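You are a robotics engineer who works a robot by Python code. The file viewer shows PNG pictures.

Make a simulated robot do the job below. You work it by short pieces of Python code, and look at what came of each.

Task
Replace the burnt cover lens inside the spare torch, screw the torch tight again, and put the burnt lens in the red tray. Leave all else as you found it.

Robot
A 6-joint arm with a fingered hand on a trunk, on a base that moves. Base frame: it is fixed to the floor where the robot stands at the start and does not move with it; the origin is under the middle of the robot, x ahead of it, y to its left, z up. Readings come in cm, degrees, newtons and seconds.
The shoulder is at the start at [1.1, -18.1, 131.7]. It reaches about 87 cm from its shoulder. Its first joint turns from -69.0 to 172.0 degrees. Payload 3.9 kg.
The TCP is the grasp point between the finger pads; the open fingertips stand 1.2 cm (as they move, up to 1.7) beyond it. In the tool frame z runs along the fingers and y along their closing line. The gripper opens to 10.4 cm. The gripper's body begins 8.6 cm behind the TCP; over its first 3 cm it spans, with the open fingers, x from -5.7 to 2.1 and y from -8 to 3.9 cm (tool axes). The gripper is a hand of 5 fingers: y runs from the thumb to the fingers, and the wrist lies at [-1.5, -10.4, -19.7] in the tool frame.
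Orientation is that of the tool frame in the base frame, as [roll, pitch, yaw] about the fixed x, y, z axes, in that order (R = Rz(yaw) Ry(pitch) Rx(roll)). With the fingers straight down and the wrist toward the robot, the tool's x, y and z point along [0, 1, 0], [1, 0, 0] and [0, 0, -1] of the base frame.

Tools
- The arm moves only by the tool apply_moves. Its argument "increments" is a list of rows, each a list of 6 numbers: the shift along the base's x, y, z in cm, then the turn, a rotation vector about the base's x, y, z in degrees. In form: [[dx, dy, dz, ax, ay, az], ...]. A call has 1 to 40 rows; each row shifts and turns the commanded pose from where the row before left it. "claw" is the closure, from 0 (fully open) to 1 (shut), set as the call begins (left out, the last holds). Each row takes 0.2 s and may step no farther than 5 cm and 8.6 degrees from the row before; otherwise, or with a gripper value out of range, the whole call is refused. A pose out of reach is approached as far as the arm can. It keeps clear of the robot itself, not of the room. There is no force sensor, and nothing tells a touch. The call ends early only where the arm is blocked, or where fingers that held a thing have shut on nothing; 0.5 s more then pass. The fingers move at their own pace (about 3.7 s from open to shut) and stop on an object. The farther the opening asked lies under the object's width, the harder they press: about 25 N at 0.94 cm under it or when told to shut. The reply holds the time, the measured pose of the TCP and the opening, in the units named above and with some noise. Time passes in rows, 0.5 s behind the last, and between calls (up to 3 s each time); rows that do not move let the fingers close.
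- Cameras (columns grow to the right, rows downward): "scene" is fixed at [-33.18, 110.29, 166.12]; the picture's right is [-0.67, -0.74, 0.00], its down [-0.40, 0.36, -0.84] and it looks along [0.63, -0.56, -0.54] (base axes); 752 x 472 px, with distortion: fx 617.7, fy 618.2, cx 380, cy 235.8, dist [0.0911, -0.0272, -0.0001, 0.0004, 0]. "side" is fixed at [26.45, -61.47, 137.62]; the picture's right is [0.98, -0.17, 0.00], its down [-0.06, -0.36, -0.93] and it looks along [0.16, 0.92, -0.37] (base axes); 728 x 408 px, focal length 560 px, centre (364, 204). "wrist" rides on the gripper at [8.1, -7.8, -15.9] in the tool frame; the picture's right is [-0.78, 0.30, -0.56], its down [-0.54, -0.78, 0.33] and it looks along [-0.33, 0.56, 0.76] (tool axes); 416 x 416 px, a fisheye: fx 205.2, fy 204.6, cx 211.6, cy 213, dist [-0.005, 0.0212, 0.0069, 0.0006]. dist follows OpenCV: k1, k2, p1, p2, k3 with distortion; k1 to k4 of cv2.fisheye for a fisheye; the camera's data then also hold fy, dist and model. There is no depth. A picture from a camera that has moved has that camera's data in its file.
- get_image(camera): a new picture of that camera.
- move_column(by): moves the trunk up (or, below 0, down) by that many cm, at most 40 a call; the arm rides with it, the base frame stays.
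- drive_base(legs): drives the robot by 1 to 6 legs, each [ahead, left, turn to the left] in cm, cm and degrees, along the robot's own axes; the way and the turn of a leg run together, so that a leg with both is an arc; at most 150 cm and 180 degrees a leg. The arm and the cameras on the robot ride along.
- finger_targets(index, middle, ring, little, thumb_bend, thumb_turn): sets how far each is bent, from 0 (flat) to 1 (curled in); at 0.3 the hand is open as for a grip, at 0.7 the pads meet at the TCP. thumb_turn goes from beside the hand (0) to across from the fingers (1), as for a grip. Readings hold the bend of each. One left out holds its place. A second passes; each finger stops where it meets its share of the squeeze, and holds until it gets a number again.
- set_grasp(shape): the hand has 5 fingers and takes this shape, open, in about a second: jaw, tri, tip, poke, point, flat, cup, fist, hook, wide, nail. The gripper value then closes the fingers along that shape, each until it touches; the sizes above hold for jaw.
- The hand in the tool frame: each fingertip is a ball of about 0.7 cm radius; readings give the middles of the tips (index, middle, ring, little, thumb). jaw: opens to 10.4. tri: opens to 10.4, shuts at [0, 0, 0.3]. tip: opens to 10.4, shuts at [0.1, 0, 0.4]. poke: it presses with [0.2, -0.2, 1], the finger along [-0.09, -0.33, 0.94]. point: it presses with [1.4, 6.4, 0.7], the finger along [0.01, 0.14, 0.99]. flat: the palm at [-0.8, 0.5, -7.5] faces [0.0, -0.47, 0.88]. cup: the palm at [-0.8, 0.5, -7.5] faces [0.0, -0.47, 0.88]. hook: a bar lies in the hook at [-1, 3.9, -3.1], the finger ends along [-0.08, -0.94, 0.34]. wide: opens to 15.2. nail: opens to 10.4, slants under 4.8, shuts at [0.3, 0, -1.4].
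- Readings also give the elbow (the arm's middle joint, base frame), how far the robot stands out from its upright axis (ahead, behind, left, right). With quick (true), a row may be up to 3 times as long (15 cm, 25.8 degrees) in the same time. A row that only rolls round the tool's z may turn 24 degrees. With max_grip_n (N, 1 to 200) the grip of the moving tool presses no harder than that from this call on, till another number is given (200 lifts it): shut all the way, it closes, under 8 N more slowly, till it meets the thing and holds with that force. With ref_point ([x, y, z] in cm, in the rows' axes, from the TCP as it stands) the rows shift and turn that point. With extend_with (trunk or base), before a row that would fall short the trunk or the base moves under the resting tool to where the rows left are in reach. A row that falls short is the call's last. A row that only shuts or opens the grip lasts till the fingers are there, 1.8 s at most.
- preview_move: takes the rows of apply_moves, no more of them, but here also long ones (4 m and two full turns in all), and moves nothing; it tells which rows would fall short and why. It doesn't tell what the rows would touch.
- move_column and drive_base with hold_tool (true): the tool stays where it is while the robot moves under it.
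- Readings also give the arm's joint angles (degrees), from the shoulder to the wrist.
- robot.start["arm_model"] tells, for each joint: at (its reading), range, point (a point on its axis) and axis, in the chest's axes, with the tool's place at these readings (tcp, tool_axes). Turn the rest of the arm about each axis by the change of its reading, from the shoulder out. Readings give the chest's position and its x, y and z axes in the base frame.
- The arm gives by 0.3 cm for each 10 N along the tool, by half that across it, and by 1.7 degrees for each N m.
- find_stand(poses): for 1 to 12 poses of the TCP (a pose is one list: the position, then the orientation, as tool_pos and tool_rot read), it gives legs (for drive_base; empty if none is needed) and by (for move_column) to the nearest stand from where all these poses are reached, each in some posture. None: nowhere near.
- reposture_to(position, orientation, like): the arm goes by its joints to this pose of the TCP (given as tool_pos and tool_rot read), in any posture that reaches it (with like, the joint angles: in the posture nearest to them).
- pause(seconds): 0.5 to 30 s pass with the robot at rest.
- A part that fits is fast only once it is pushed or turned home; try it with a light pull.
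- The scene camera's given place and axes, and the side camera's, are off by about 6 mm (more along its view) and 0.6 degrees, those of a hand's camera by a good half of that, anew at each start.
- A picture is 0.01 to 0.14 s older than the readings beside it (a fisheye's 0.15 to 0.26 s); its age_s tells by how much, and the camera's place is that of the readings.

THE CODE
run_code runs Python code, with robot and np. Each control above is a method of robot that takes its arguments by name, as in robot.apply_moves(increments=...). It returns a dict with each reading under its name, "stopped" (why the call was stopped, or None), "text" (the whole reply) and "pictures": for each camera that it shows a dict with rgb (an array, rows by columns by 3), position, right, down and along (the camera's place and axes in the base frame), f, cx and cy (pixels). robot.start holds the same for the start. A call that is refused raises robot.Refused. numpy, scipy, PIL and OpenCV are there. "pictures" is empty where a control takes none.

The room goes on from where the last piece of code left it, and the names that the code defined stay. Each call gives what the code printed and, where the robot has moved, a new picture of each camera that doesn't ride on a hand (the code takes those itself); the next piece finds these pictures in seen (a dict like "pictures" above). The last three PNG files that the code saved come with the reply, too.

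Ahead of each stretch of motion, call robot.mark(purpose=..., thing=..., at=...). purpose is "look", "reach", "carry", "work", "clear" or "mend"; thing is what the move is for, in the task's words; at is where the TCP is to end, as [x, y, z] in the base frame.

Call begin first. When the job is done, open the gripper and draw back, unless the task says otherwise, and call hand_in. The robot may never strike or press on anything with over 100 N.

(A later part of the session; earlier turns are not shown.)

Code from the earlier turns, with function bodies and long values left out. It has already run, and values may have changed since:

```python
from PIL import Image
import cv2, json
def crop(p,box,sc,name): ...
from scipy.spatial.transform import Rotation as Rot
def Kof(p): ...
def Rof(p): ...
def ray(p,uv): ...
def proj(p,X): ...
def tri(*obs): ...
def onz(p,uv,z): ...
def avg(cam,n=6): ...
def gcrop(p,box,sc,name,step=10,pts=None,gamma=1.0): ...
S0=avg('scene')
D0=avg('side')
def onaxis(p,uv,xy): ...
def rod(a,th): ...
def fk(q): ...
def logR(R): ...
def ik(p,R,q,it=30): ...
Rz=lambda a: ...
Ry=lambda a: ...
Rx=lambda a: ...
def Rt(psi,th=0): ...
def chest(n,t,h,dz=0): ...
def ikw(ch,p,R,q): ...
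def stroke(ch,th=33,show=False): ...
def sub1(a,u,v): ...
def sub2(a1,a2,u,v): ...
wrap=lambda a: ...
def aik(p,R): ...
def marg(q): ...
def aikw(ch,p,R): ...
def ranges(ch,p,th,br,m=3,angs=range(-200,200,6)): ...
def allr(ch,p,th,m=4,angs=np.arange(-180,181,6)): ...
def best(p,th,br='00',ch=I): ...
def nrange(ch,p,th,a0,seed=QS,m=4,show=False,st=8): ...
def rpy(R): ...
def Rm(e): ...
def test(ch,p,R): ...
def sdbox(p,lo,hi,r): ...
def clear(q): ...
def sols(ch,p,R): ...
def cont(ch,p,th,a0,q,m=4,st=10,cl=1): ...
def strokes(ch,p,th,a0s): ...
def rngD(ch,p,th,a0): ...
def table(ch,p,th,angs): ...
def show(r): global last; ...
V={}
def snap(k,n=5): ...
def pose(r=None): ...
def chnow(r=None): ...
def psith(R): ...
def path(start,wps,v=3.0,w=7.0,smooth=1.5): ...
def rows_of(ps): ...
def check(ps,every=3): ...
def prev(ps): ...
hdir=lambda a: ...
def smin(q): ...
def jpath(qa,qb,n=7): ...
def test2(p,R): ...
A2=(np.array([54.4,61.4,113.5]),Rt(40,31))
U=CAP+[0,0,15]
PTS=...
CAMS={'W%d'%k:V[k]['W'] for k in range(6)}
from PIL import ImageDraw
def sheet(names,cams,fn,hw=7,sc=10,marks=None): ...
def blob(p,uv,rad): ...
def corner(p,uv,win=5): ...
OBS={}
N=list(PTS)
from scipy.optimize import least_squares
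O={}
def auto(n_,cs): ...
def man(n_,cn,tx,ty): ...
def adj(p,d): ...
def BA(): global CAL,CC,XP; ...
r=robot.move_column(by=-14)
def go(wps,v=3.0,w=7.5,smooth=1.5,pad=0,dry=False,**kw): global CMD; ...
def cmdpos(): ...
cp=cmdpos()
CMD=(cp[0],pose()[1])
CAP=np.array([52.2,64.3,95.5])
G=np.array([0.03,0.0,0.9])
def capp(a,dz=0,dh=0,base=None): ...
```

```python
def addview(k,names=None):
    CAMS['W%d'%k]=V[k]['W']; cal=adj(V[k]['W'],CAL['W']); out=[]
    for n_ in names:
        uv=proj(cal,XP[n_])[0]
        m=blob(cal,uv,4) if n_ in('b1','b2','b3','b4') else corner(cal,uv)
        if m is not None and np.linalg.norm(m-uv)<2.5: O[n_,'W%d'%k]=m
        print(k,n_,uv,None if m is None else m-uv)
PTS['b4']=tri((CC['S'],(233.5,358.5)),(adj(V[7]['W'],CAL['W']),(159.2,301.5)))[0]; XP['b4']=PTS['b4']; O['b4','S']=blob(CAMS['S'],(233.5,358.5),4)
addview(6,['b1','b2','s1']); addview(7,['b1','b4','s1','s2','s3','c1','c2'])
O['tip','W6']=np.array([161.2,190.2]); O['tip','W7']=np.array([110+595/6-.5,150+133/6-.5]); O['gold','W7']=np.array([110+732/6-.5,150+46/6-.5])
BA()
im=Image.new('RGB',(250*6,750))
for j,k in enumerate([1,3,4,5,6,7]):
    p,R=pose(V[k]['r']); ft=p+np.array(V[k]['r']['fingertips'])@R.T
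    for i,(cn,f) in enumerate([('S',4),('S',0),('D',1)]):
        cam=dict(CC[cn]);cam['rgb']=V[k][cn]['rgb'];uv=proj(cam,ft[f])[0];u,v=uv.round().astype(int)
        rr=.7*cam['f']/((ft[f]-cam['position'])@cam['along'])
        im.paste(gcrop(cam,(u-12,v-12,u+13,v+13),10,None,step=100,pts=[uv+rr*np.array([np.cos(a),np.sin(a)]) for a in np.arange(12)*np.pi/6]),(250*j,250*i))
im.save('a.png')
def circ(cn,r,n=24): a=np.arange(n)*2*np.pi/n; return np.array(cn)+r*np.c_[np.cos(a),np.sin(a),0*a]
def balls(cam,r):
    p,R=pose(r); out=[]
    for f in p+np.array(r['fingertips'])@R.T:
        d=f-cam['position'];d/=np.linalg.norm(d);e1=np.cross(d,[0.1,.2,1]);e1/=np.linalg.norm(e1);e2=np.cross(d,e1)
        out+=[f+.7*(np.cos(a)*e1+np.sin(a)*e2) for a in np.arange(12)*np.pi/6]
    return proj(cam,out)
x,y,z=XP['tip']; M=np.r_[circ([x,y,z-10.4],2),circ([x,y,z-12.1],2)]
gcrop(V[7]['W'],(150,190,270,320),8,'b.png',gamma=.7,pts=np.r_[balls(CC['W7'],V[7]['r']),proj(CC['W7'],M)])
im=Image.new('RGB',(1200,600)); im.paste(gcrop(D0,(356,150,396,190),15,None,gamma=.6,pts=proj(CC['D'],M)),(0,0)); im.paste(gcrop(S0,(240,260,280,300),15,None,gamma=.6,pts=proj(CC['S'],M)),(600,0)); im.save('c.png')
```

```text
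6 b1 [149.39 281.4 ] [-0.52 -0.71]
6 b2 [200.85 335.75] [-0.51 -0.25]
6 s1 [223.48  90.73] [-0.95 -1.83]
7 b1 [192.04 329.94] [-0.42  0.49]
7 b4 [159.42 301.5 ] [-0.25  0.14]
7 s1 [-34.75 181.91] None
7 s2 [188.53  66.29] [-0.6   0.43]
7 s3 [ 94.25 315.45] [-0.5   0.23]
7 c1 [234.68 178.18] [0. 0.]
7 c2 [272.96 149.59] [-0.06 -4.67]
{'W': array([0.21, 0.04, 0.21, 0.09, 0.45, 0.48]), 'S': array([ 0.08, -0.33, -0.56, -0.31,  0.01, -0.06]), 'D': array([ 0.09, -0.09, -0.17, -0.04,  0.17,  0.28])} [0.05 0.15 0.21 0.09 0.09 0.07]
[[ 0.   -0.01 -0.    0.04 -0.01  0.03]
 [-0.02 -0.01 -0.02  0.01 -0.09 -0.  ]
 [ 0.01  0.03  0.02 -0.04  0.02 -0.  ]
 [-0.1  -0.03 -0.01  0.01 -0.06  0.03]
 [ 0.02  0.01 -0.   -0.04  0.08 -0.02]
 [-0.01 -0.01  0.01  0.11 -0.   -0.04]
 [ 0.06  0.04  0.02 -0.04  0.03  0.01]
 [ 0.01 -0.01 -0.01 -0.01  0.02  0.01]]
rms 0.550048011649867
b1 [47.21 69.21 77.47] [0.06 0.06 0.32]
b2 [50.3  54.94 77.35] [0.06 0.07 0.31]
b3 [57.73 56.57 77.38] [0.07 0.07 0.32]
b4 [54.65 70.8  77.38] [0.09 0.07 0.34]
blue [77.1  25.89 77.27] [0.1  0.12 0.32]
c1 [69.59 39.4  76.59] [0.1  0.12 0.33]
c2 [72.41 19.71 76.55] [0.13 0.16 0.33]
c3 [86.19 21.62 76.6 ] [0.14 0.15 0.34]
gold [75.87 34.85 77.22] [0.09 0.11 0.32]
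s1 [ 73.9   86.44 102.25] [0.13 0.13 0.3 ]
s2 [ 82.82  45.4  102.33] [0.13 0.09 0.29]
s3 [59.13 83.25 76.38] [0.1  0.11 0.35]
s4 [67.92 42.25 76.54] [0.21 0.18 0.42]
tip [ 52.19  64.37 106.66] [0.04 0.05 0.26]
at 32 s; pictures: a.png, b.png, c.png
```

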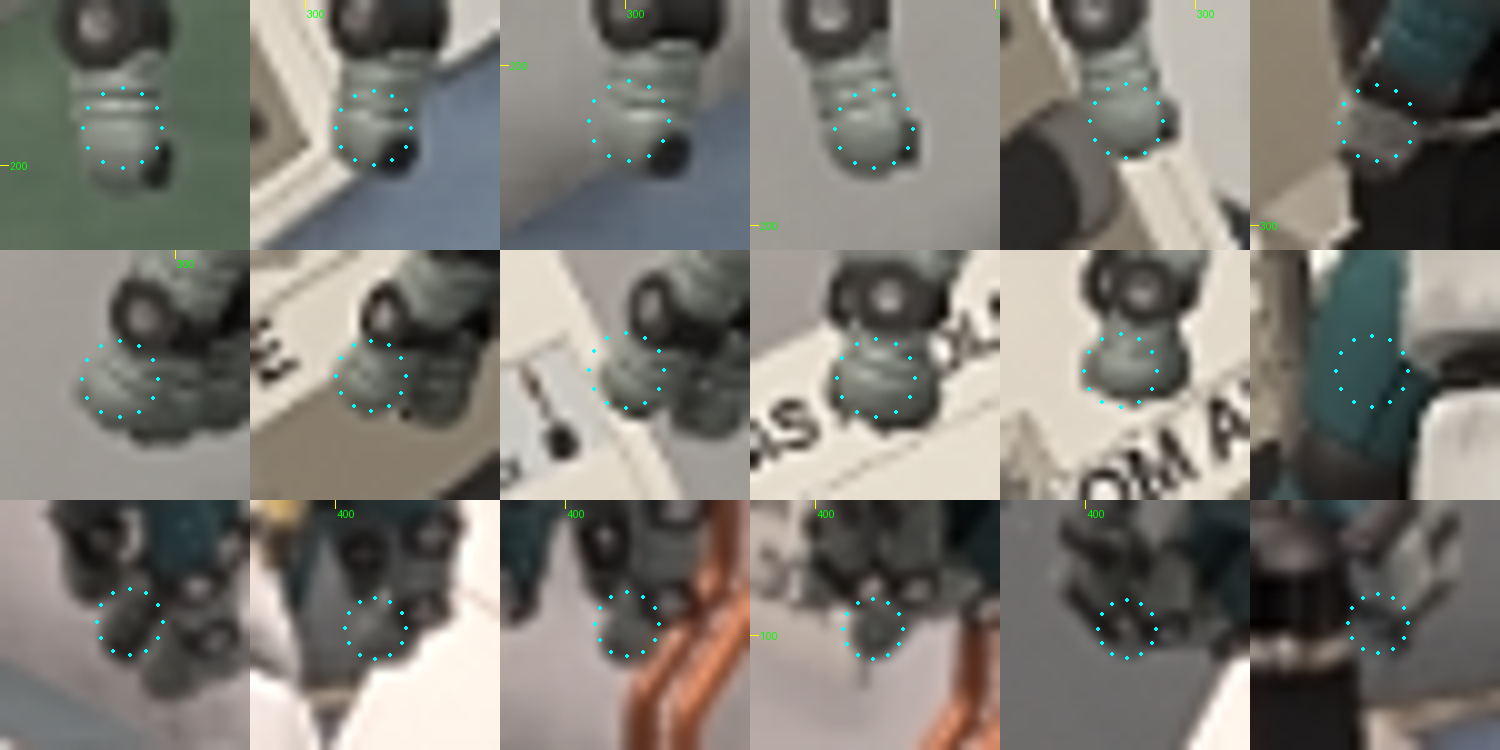

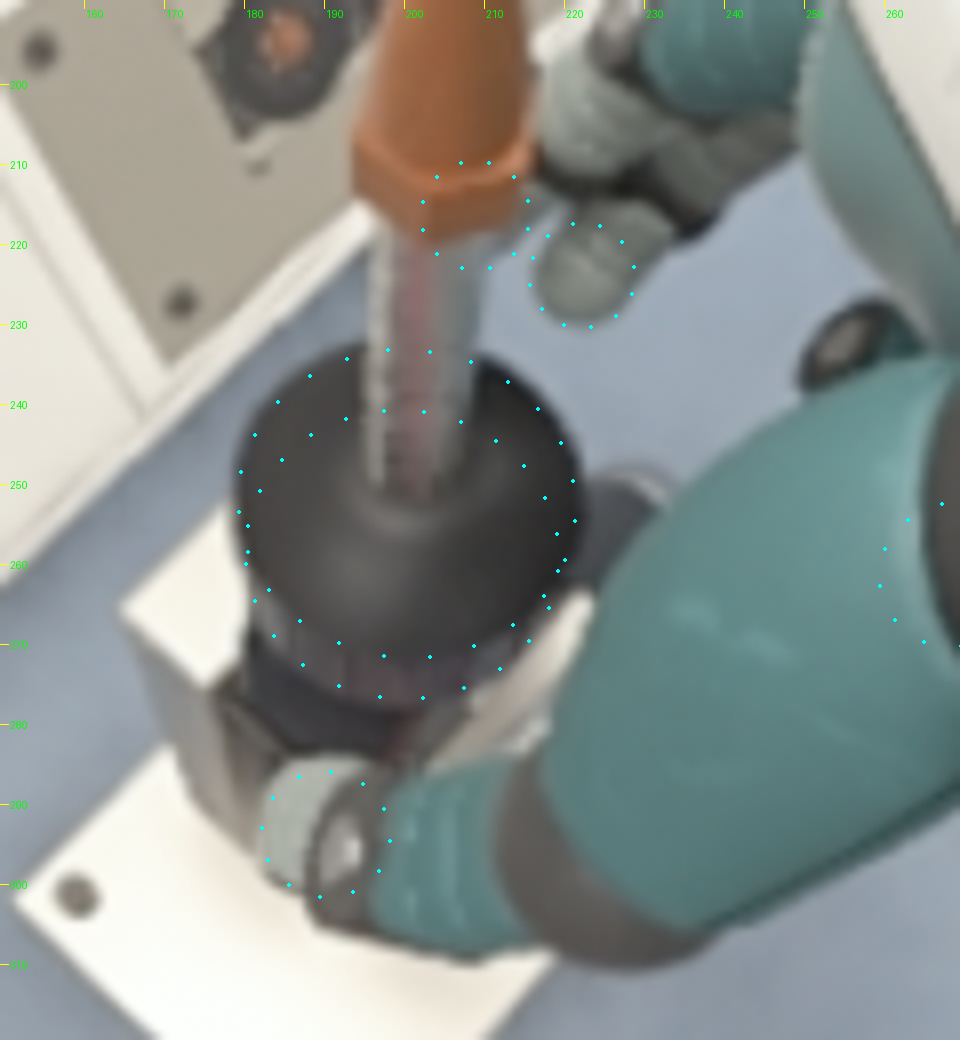

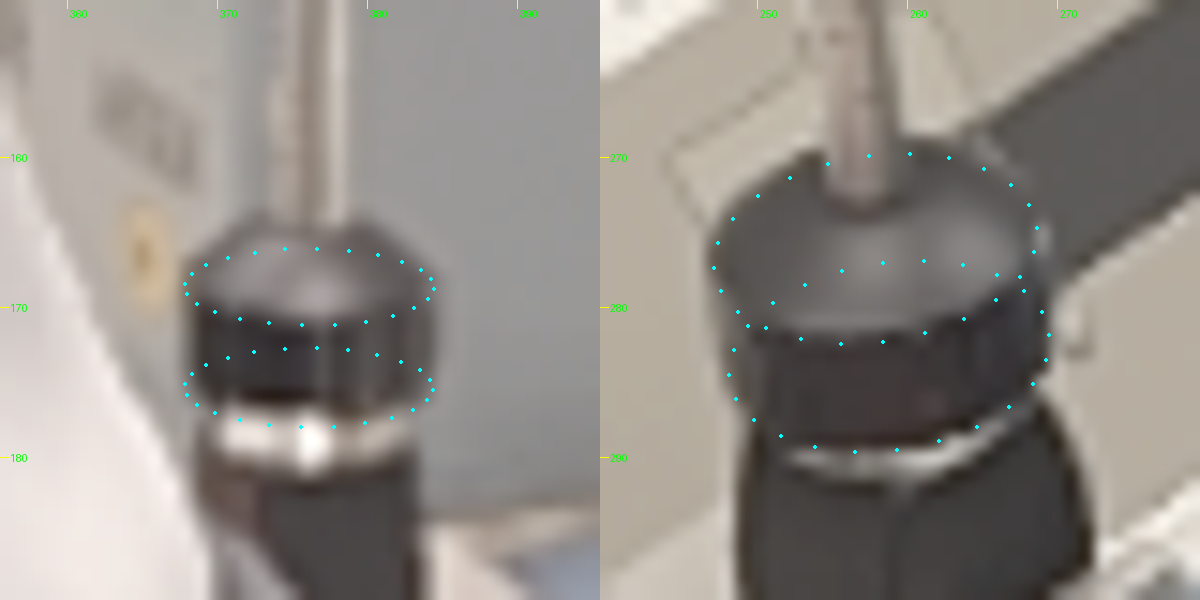

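```python
def sync(n=5):
    f=np.array(last['fingertips']); A=[]
    for k in range(n):
        d=np.array([1,1,1.])*(k-n//2)*.1/n
        A.append(np.array(robot.preview_move(increments=[list(d)+[0,0,0]])['fingertips at the last pose, as now bent (base frame)'])-d)
    ft=np.mean(A,0); R=Rot.align_vectors(ft-ft.mean(0),f-f.mean(0))[0].as_matrix(); return ft.mean(0)-R@f.mean(0),R
cp=sync(); print(cp[0],np.round(psith(cp[1]),2),CMD[0],np.round(psith(CMD[1]),2),pose()[0],np.round(psith(pose()[1]),2))
print([robot.get_image(camera='wrist')['pictures']['wrist']['position'] for i in range(4)])
CMD=cp
CAP=np.array([52.19,64.37,95.67]); G=np.array([0,0.05,0.36])
robot.mark(purpose='reach',thing='torch nose',at=capp(-55)[0].tolist())
go([capp(-55)],v=1,smooth=1,claw=0.5)
def grip(cl,n=1,**kw):
    r=robot.apply_moves(increments=[[0]*6]*n,claw=cl,**kw); show(r); p,R=pose()
    print('   err',p-CMD[0],np.degrees(logR(R@CMD[1].T)),'tips',r['fingertips'][0],r['fingertips'][1],r['fingertips'][4]); return r
grip(1.0)
snap(8)
def look(k,box=(130,150,280,320),sb=(215,215,305,315),db=(335,110,425,210)):
    v=V[k]; a=gcrop(v['W'],box,6,None,step=20,gamma=.7); b=gcrop(v['S'],sb,5,None,step=20,gamma=.7); d=gcrop(v['D'],db,5,None,step=20,gamma=.7)
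    im=Image.new('RGB',(a.width+max(b.width,d.width),max(a.height,b.height+d.height))); im.paste(a,(0,0)); im.paste(b,(a.width,0)); im.paste(d,(a.width,b.height)); im.save('l%s.png'%k)
look(8)
```

```text
[51.83 64.05 96.48] [-54.84  30.83  -0.25] [51.8  64.02 96.46] [-55.  31.  -0.] [51.69 64.11 96.47] [-55.05  30.7   -0.09]
[array([ 46.51,  69.81, 114.31]), array([ 46.51,  69.81, 114.31]), array([ 46.51,  69.81, 114.31]), array([ 46.51,  69.81, 114.31])]
| None [51.88, 64.43, 96.03] [179.6, -31.0, 35.3] open 4.9 q [47.0, -3.0, 0.0, 70.2, -51.8, -104.6, 115.8] t 33.1
   err [-0.13  0.13  0.05] [-0.28 -0.2   0.09] tips [0.88, 3.19, 0.4] [-0.92, 3.23, 0.49] [-0.03, -2.87, 0.27] chest z 120.6
| None [52.02, 64.3, 95.97] [179.6, -31.0, 35.3] open 3.31 q [47.0, -2.9, 0.0, 70.3, -51.6, -104.6, 115.7] t 34.5
   err [ 0.01 -0.   -0.01] [-0.28 -0.2   0.09] tips [0.88, 2.45, 0.4] [-0.95, 2.36, 0.35] [0.01, -2.45, 0.24]
at 35 s; pictures: scene, side, l8.png
```

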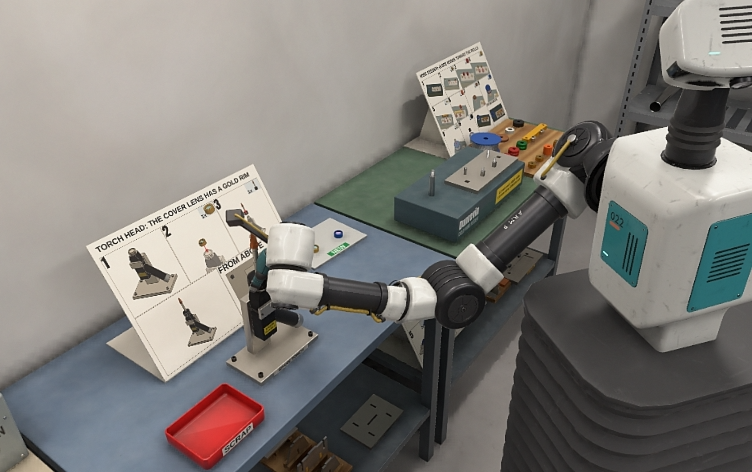

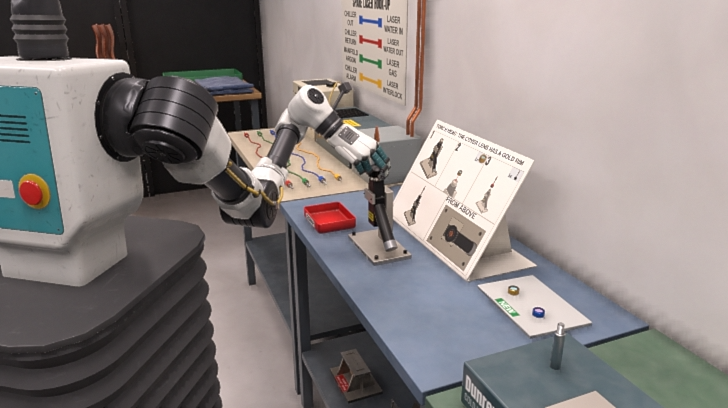

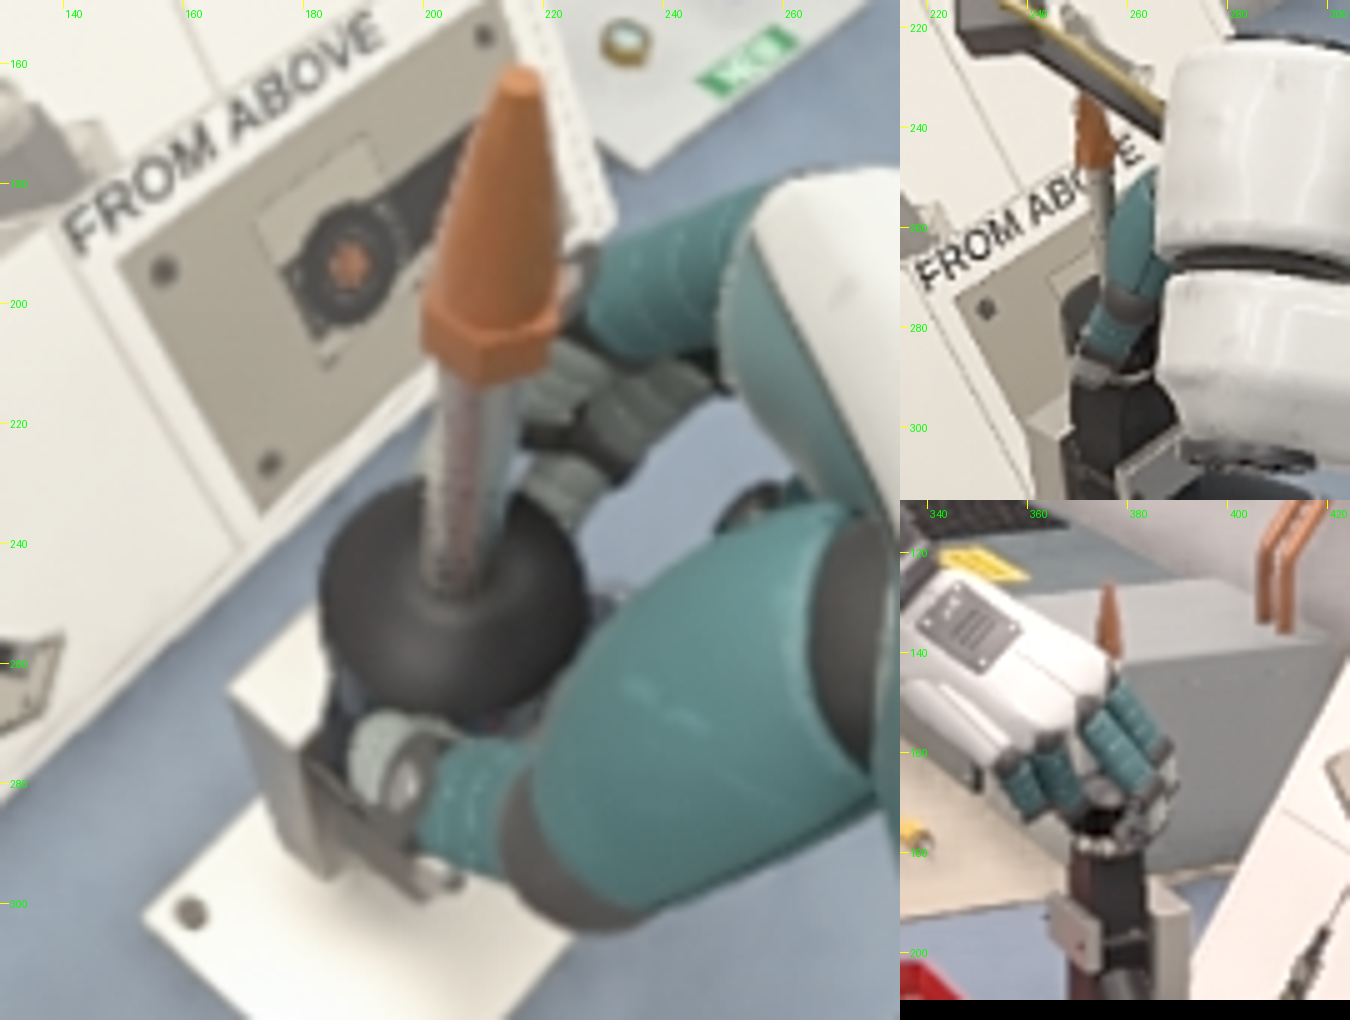

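```python
def turn(a0,a1,z0,z1,w=7.5,**kw):
    n=max(1,int(abs(a1-a0)/15)); wp=[capp(a,z) for a,z in zip(np.linspace(a0,a1,n+1)[1:],np.linspace(z0,z1,n+1)[1:])]
    return go(wp,w=w,**kw)
robot.mark(purpose='work',thing='torch nose (unscrew)',at=capp(95)[0].tolist())
turn(-55,-20,0,0.02,w=6)
snap(9);look(9)
```

```text
| None [52.04, 64.37, 95.97] [179.6, -30.6, 70.3] open 3.24 q [35.7, 3.2, 0.0, 93.8, -32.2, -92.5, 84.3] t 36.4
   err [-0.04  0.16 -0.03] [-0.49 -0.19  0.1 ] tips [0.88, 2.45, 0.4] [-1.02, 2.4, 0.2] [0.1, -2.46, 0.3] chest z 120.59
at 36 s; pictures: scene, side, l9.png
```

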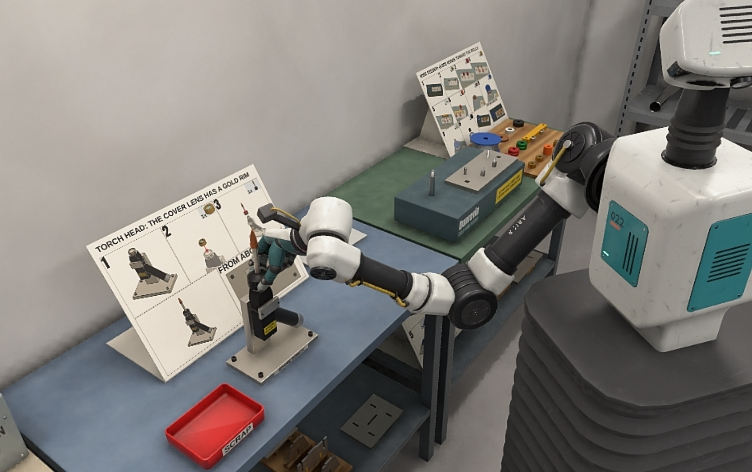

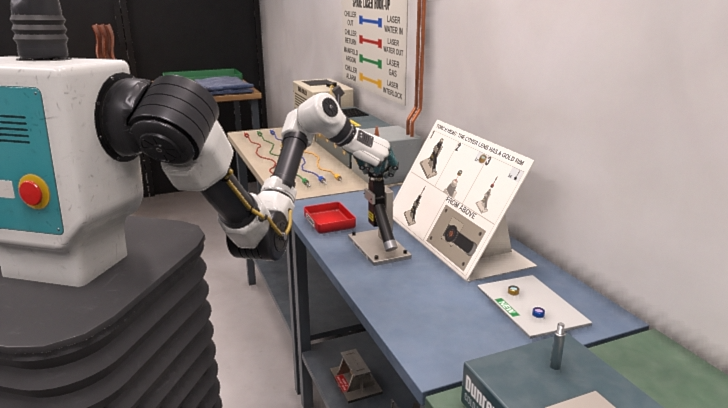

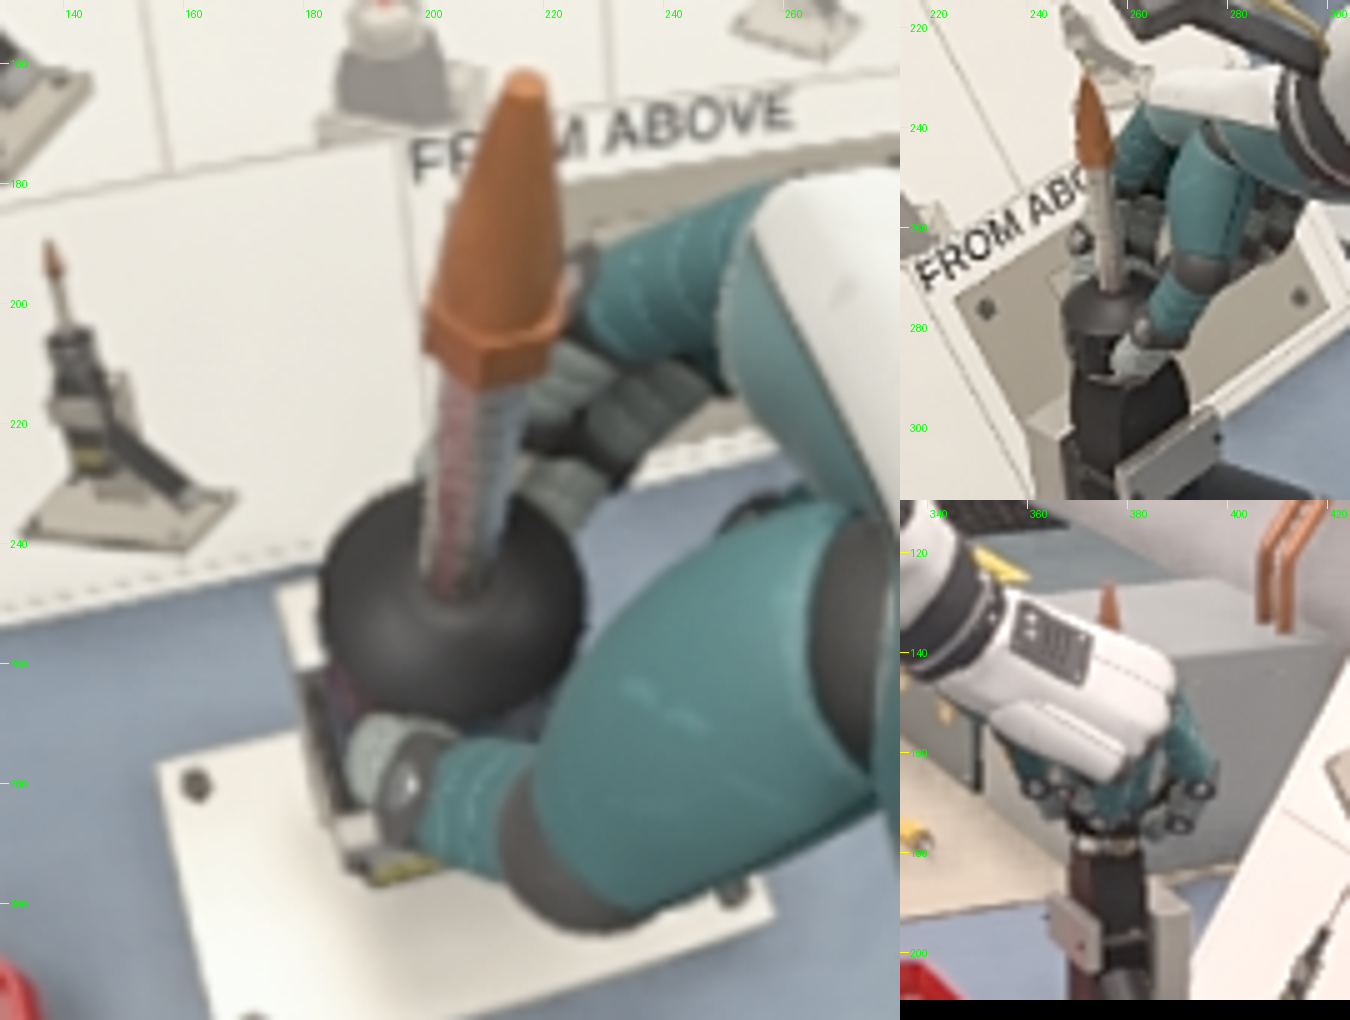

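```python
turn(-20,95,0.02,0.12)
snap(10);look(10)
```

```text
| None [52.27, 64.44, 96.08] [179.8, -31.3, -175.0] open 3.23 q [60.5, 30.7, 0.0, 53.2, 64.8, -100.3, -23.0] t 40.5
   err [-0.11  0.1  -0.02] [ 0.14  0.31 -0.1 ] tips [0.88, 2.45, 0.4] [-0.95, 2.42, 0.34] [-0.07, -2.54, 0.28] chest z 120.48
at 41 s; pictures: scene, side, l10.png
```

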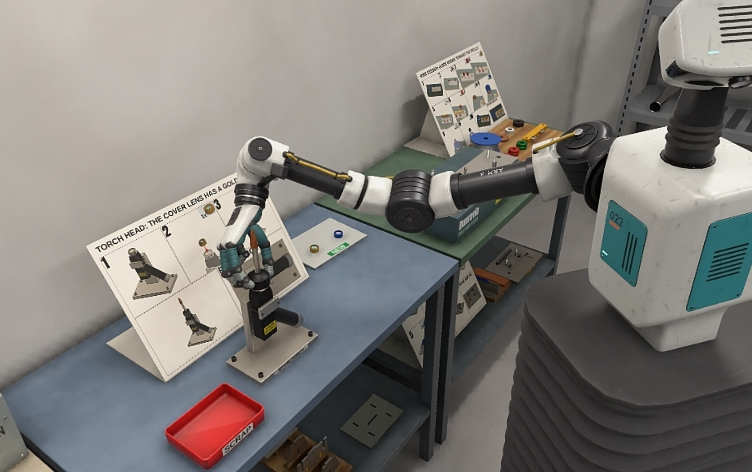

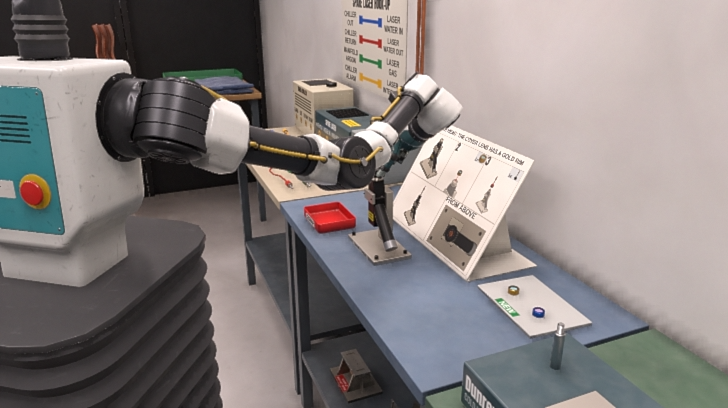

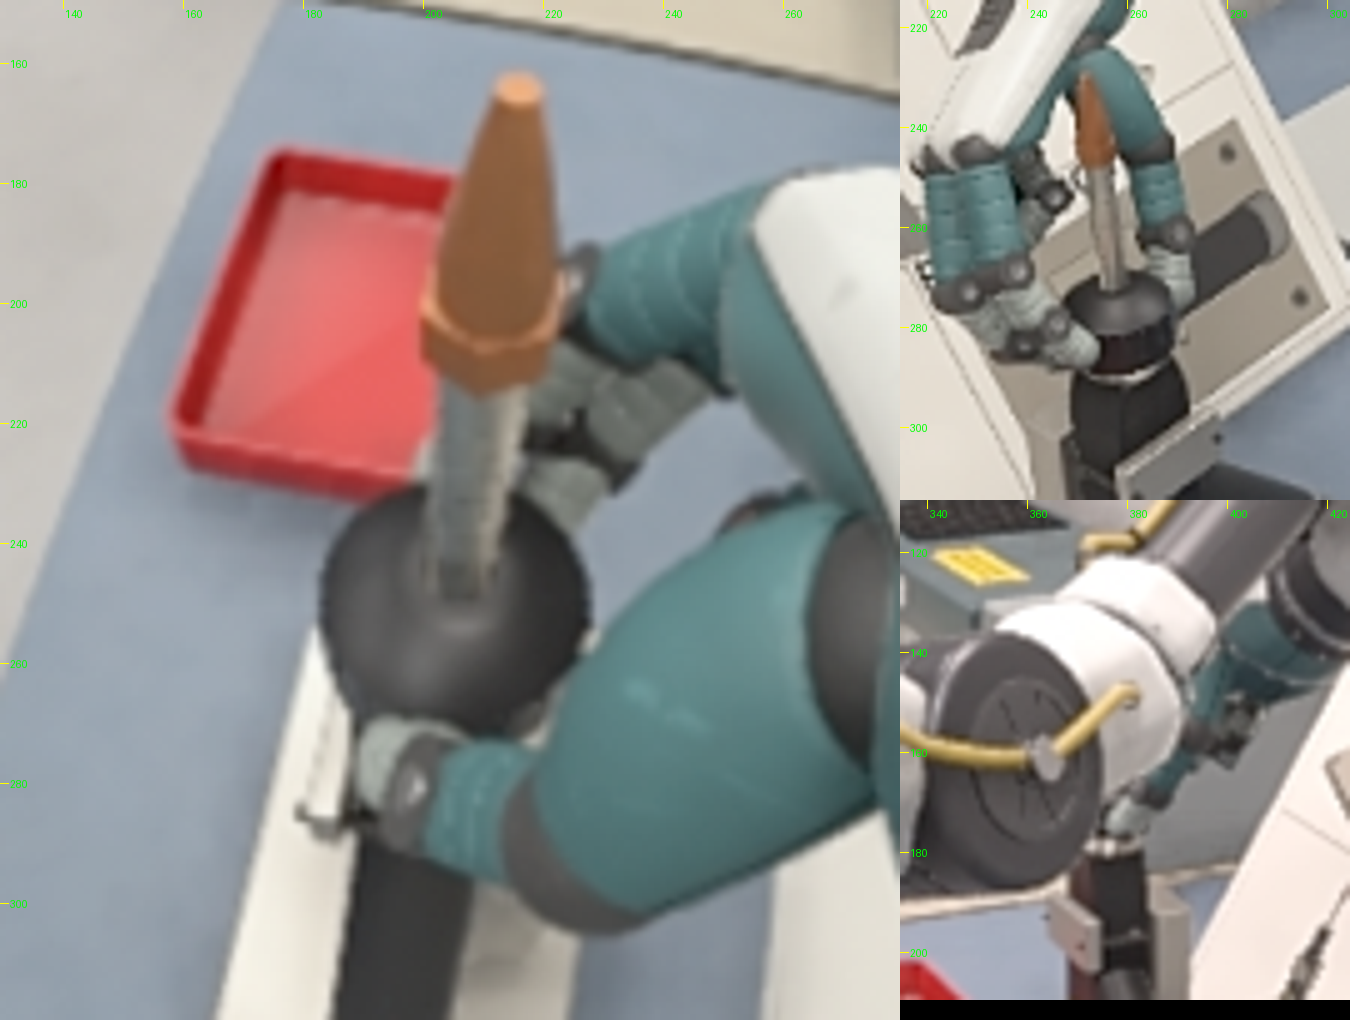

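```python
def coneedge(S,rng=(240,254)):
    a=S['rgb'].astype(float); pr=((a[...,0]-a[...,2])/(a.sum(2)))[rng[0]:rng[1],253:256].mean(1); hi,lo=pr[:3].mean(),pr[-2:].mean()
    return rng[0]+np.clip((pr-lo)/(hi-lo),0,1).sum()
print([round(coneedge(V[k]['S']),2) for k in(0,1,5,7,9,10)], 'px per cm',proj(CC['S'],[52.19,64.37,103])-proj(CC['S'],[52.19,64.37,104]))
def swing(a0,a1,z0,z1,cl=0.42):
    global CMD
    n=max(1,int(abs(a1-a0)/15)); wp=[capp(a,z) for a,z in zip(np.linspace(a0,a1,n+1)[1:],np.linspace(z0,z1,n+1)[1:])]
    grip(cl)
    return go(wp,w=8.4)
robot.mark(purpose='reach',thing='torch nose (new grip)',at=capp(-55)[0].tolist())
swing(95,-55,.12,.08)
snap(11);print(coneedge(V[11]['S']))
grip(1.0)
snap(12)
robot.mark(purpose='work',thing='torch nose (unscrew)',at=capp(95)[0].tolist())
turn(-55,95,.08,.42)
snap(13);look(12);look(13);print(coneedge(V[13]['S']))
```

```text
code39:3: RuntimeWarning: invalid value encountered in divide
  a=S['rgb'].astype(float); pr=((a[...,0]-a[...,2])/(a.sum(2)))[rng[0]:rng[1],253:256].mean(1); hi,lo=pr[:3].mean(),pr[-2:].mean()
[np.float64(248.69), np.float64(248.73), np.float64(248.69), np.float64(248.82), np.float64(248.35), np.float64(248.4)] px per cm [[0.6  4.54]]
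| None [52.25, 64.21, 96.06] [179.8, -31.3, -175.0] open 5.9 q [60.2, 30.8, 0.0, 53.7, 65.2, -100.4, -22.8] t 42.6
   err [-0.13 -0.13 -0.04] [ 0.14  0.31 -0.1 ] tips [0.83, 3.87, 0.49] [-0.76, 3.66, 0.36] [0.06, -3.8, 0.23]
| None [51.89, 64.28, 96.07] [179.8, -31.1, 35.0] open 5.91 q [46.9, -3.0, 0.0, 70.7, -51.7, -104.9, 115.6] t 47.0
   err [-0.12 -0.02  0.01] [-0.08 -0.18 -0.1 ] tips [0.83, 3.87, 0.49] [-0.76, 3.66, 0.36] [0.06, -3.8, 0.23] chest z 120.42
248.38324903238978
| None [51.91, 64.24, 96.04] [179.7, -31.1, 35.3] open 3.27 q [46.9, -3.0, 0.0, 70.8, -51.6, -104.9, 115.4] t 48.9
   err [-0.1  -0.06 -0.02] [-0.15 -0.23  0.15] tips [0.86, 2.29, 0.41] [-0.73, 2.39, 0.35] [0.02, -2.53, 0.32]
| None [52.42, 64.38, 96.2] [179.7, -30.7, -174.9] open 3.24 q [59.6, 31.1, 0.0, 55.4, 65.4, -100.3, -22.1] t 53.7
   err [ 0.04  0.04 -0.2 ] [ 0.28 -0.28 -0.05] tips [0.87, 2.49, 0.4] [-0.93, 2.43, 0.45] [-0.08, -2.47, 0.18] chest z 120.5
248.32347698337531
at 54 s; pictures: scene, side, l12.png, l13.png
```

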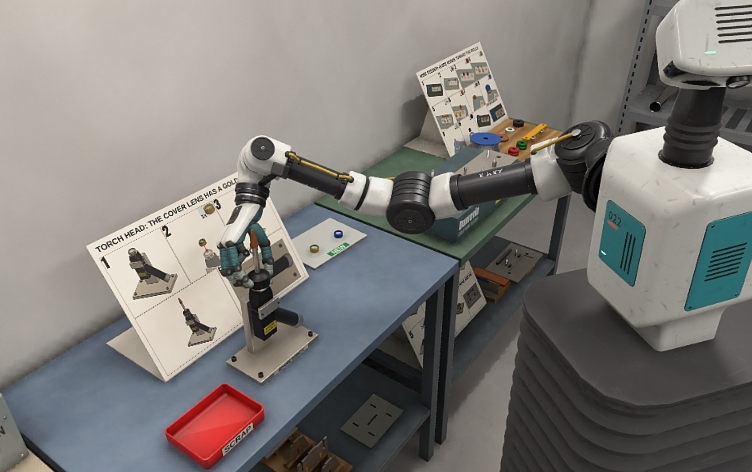

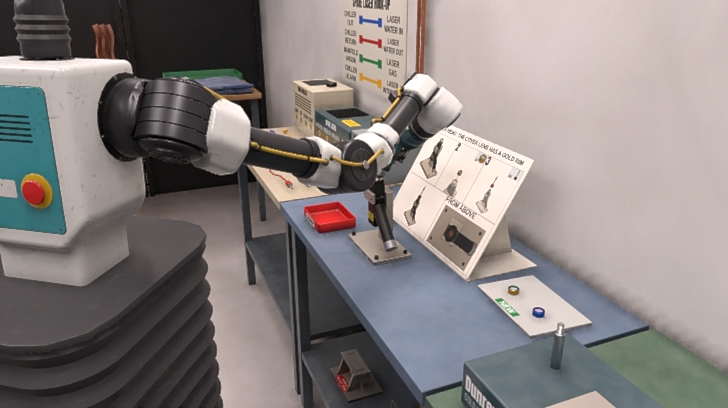

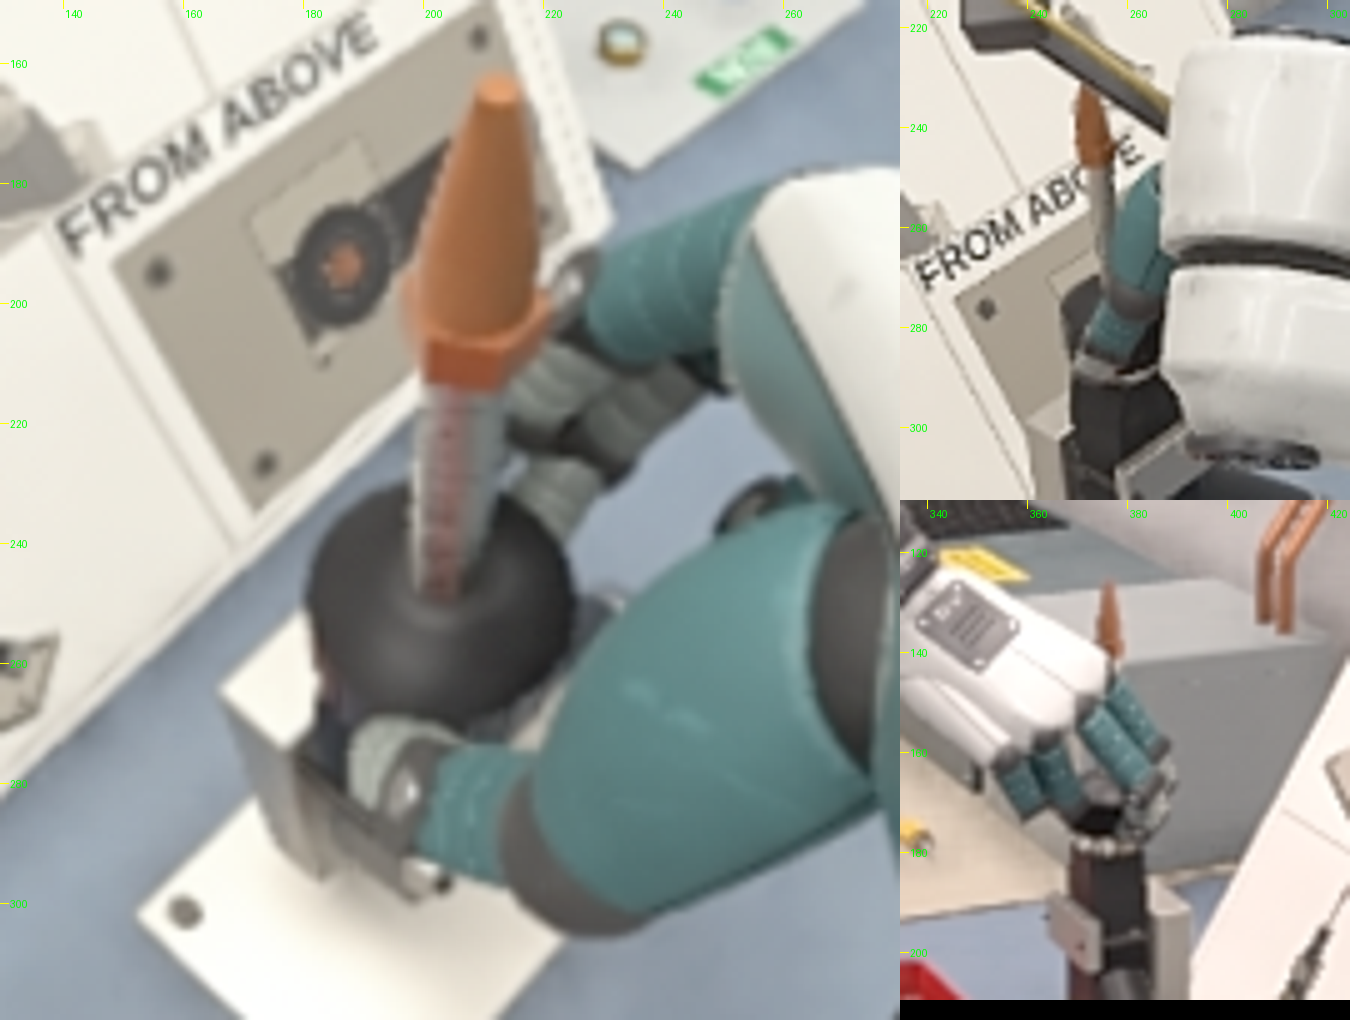

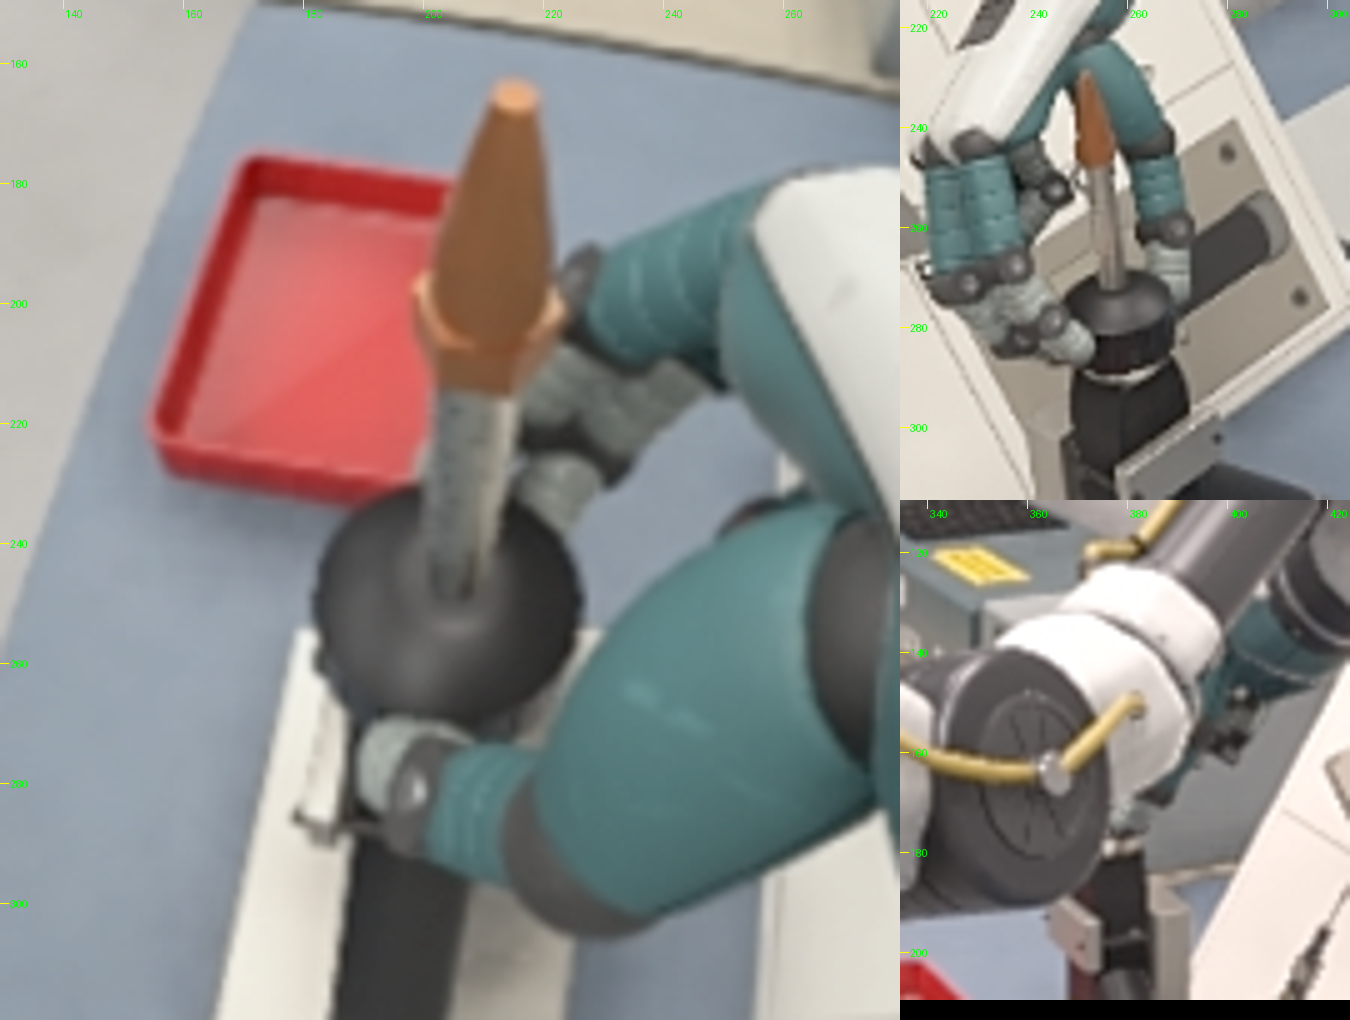

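```python
import warnings; warnings.filterwarnings('ignore')
robot.mark(purpose='reach',thing='torch nose (new grip)',at=capp(-55)[0].tolist())
swing(95,-55,.42,.15)
snap(14);print(coneedge(V[14]['S']))
grip(1.0)
snap(15)
robot.mark(purpose='work',thing='torch nose (unscrew)',at=capp(95)[0].tolist())
turn(-55,95,.15,.52)
snap(16);look(15);look(16);print(coneedge(V[16]['S']))
```

```text
| None [52.25, 64.34, 96.51] [179.8, -30.8, -175.0] open 6.03 q [60.2, 30.9, 0.0, 54.7, 65.1, -100.7, -22.1] t 55.2
   err [-0.13  0.    0.11] [ 0.19 -0.18 -0.1 ] tips [0.7, 3.74, 0.42] [-0.91, 3.79, 0.36] [0.01, -3.84, 0.31]
| None [51.83, 64.35, 96.45] [179.9, -31.1, 35.1] open 6.03 q [47.2, -3.0, 0.0, 70.6, -51.6, -105.1, 115.3] t 60.3
   err [-0.18  0.05  0.32] [-0.01 -0.13  0.05] tips [0.7, 3.74, 0.42] [-0.91, 3.79, 0.36] [0.01, -3.84, 0.31] chest z 120.49
248.38002646434222
| None [51.94, 64.35, 96.3] [179.8, -30.9, 35.1] open 3.03 q [47.2, -2.9, 0.0, 70.6, -51.5, -105.1, 115.3] t 62.4
   err [-0.07  0.05  0.17] [-0.2  -0.02 -0.  ] tips [0.89, 2.37, 0.41] [-0.72, 2.44, 0.42] [-0.01, -2.48, 0.26]
| None [52.32, 64.47, 96.41] [179.9, -31.1, -174.8] open 3.03 q [60.2, 30.9, 0.0, 54.6, 65.3, -100.7, -22.3] t 67.2
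   err [-0.06  0.13 -0.09] [0.08 0.11 0.15] tips [0.89, 2.37, 0.41] [-0.87, 2.42, 0.38] [-0.01, -2.48, 0.26] chest z 120.5
247.90658867658993
at 67 s; pictures: scene, side, l15.png, l16.png
```

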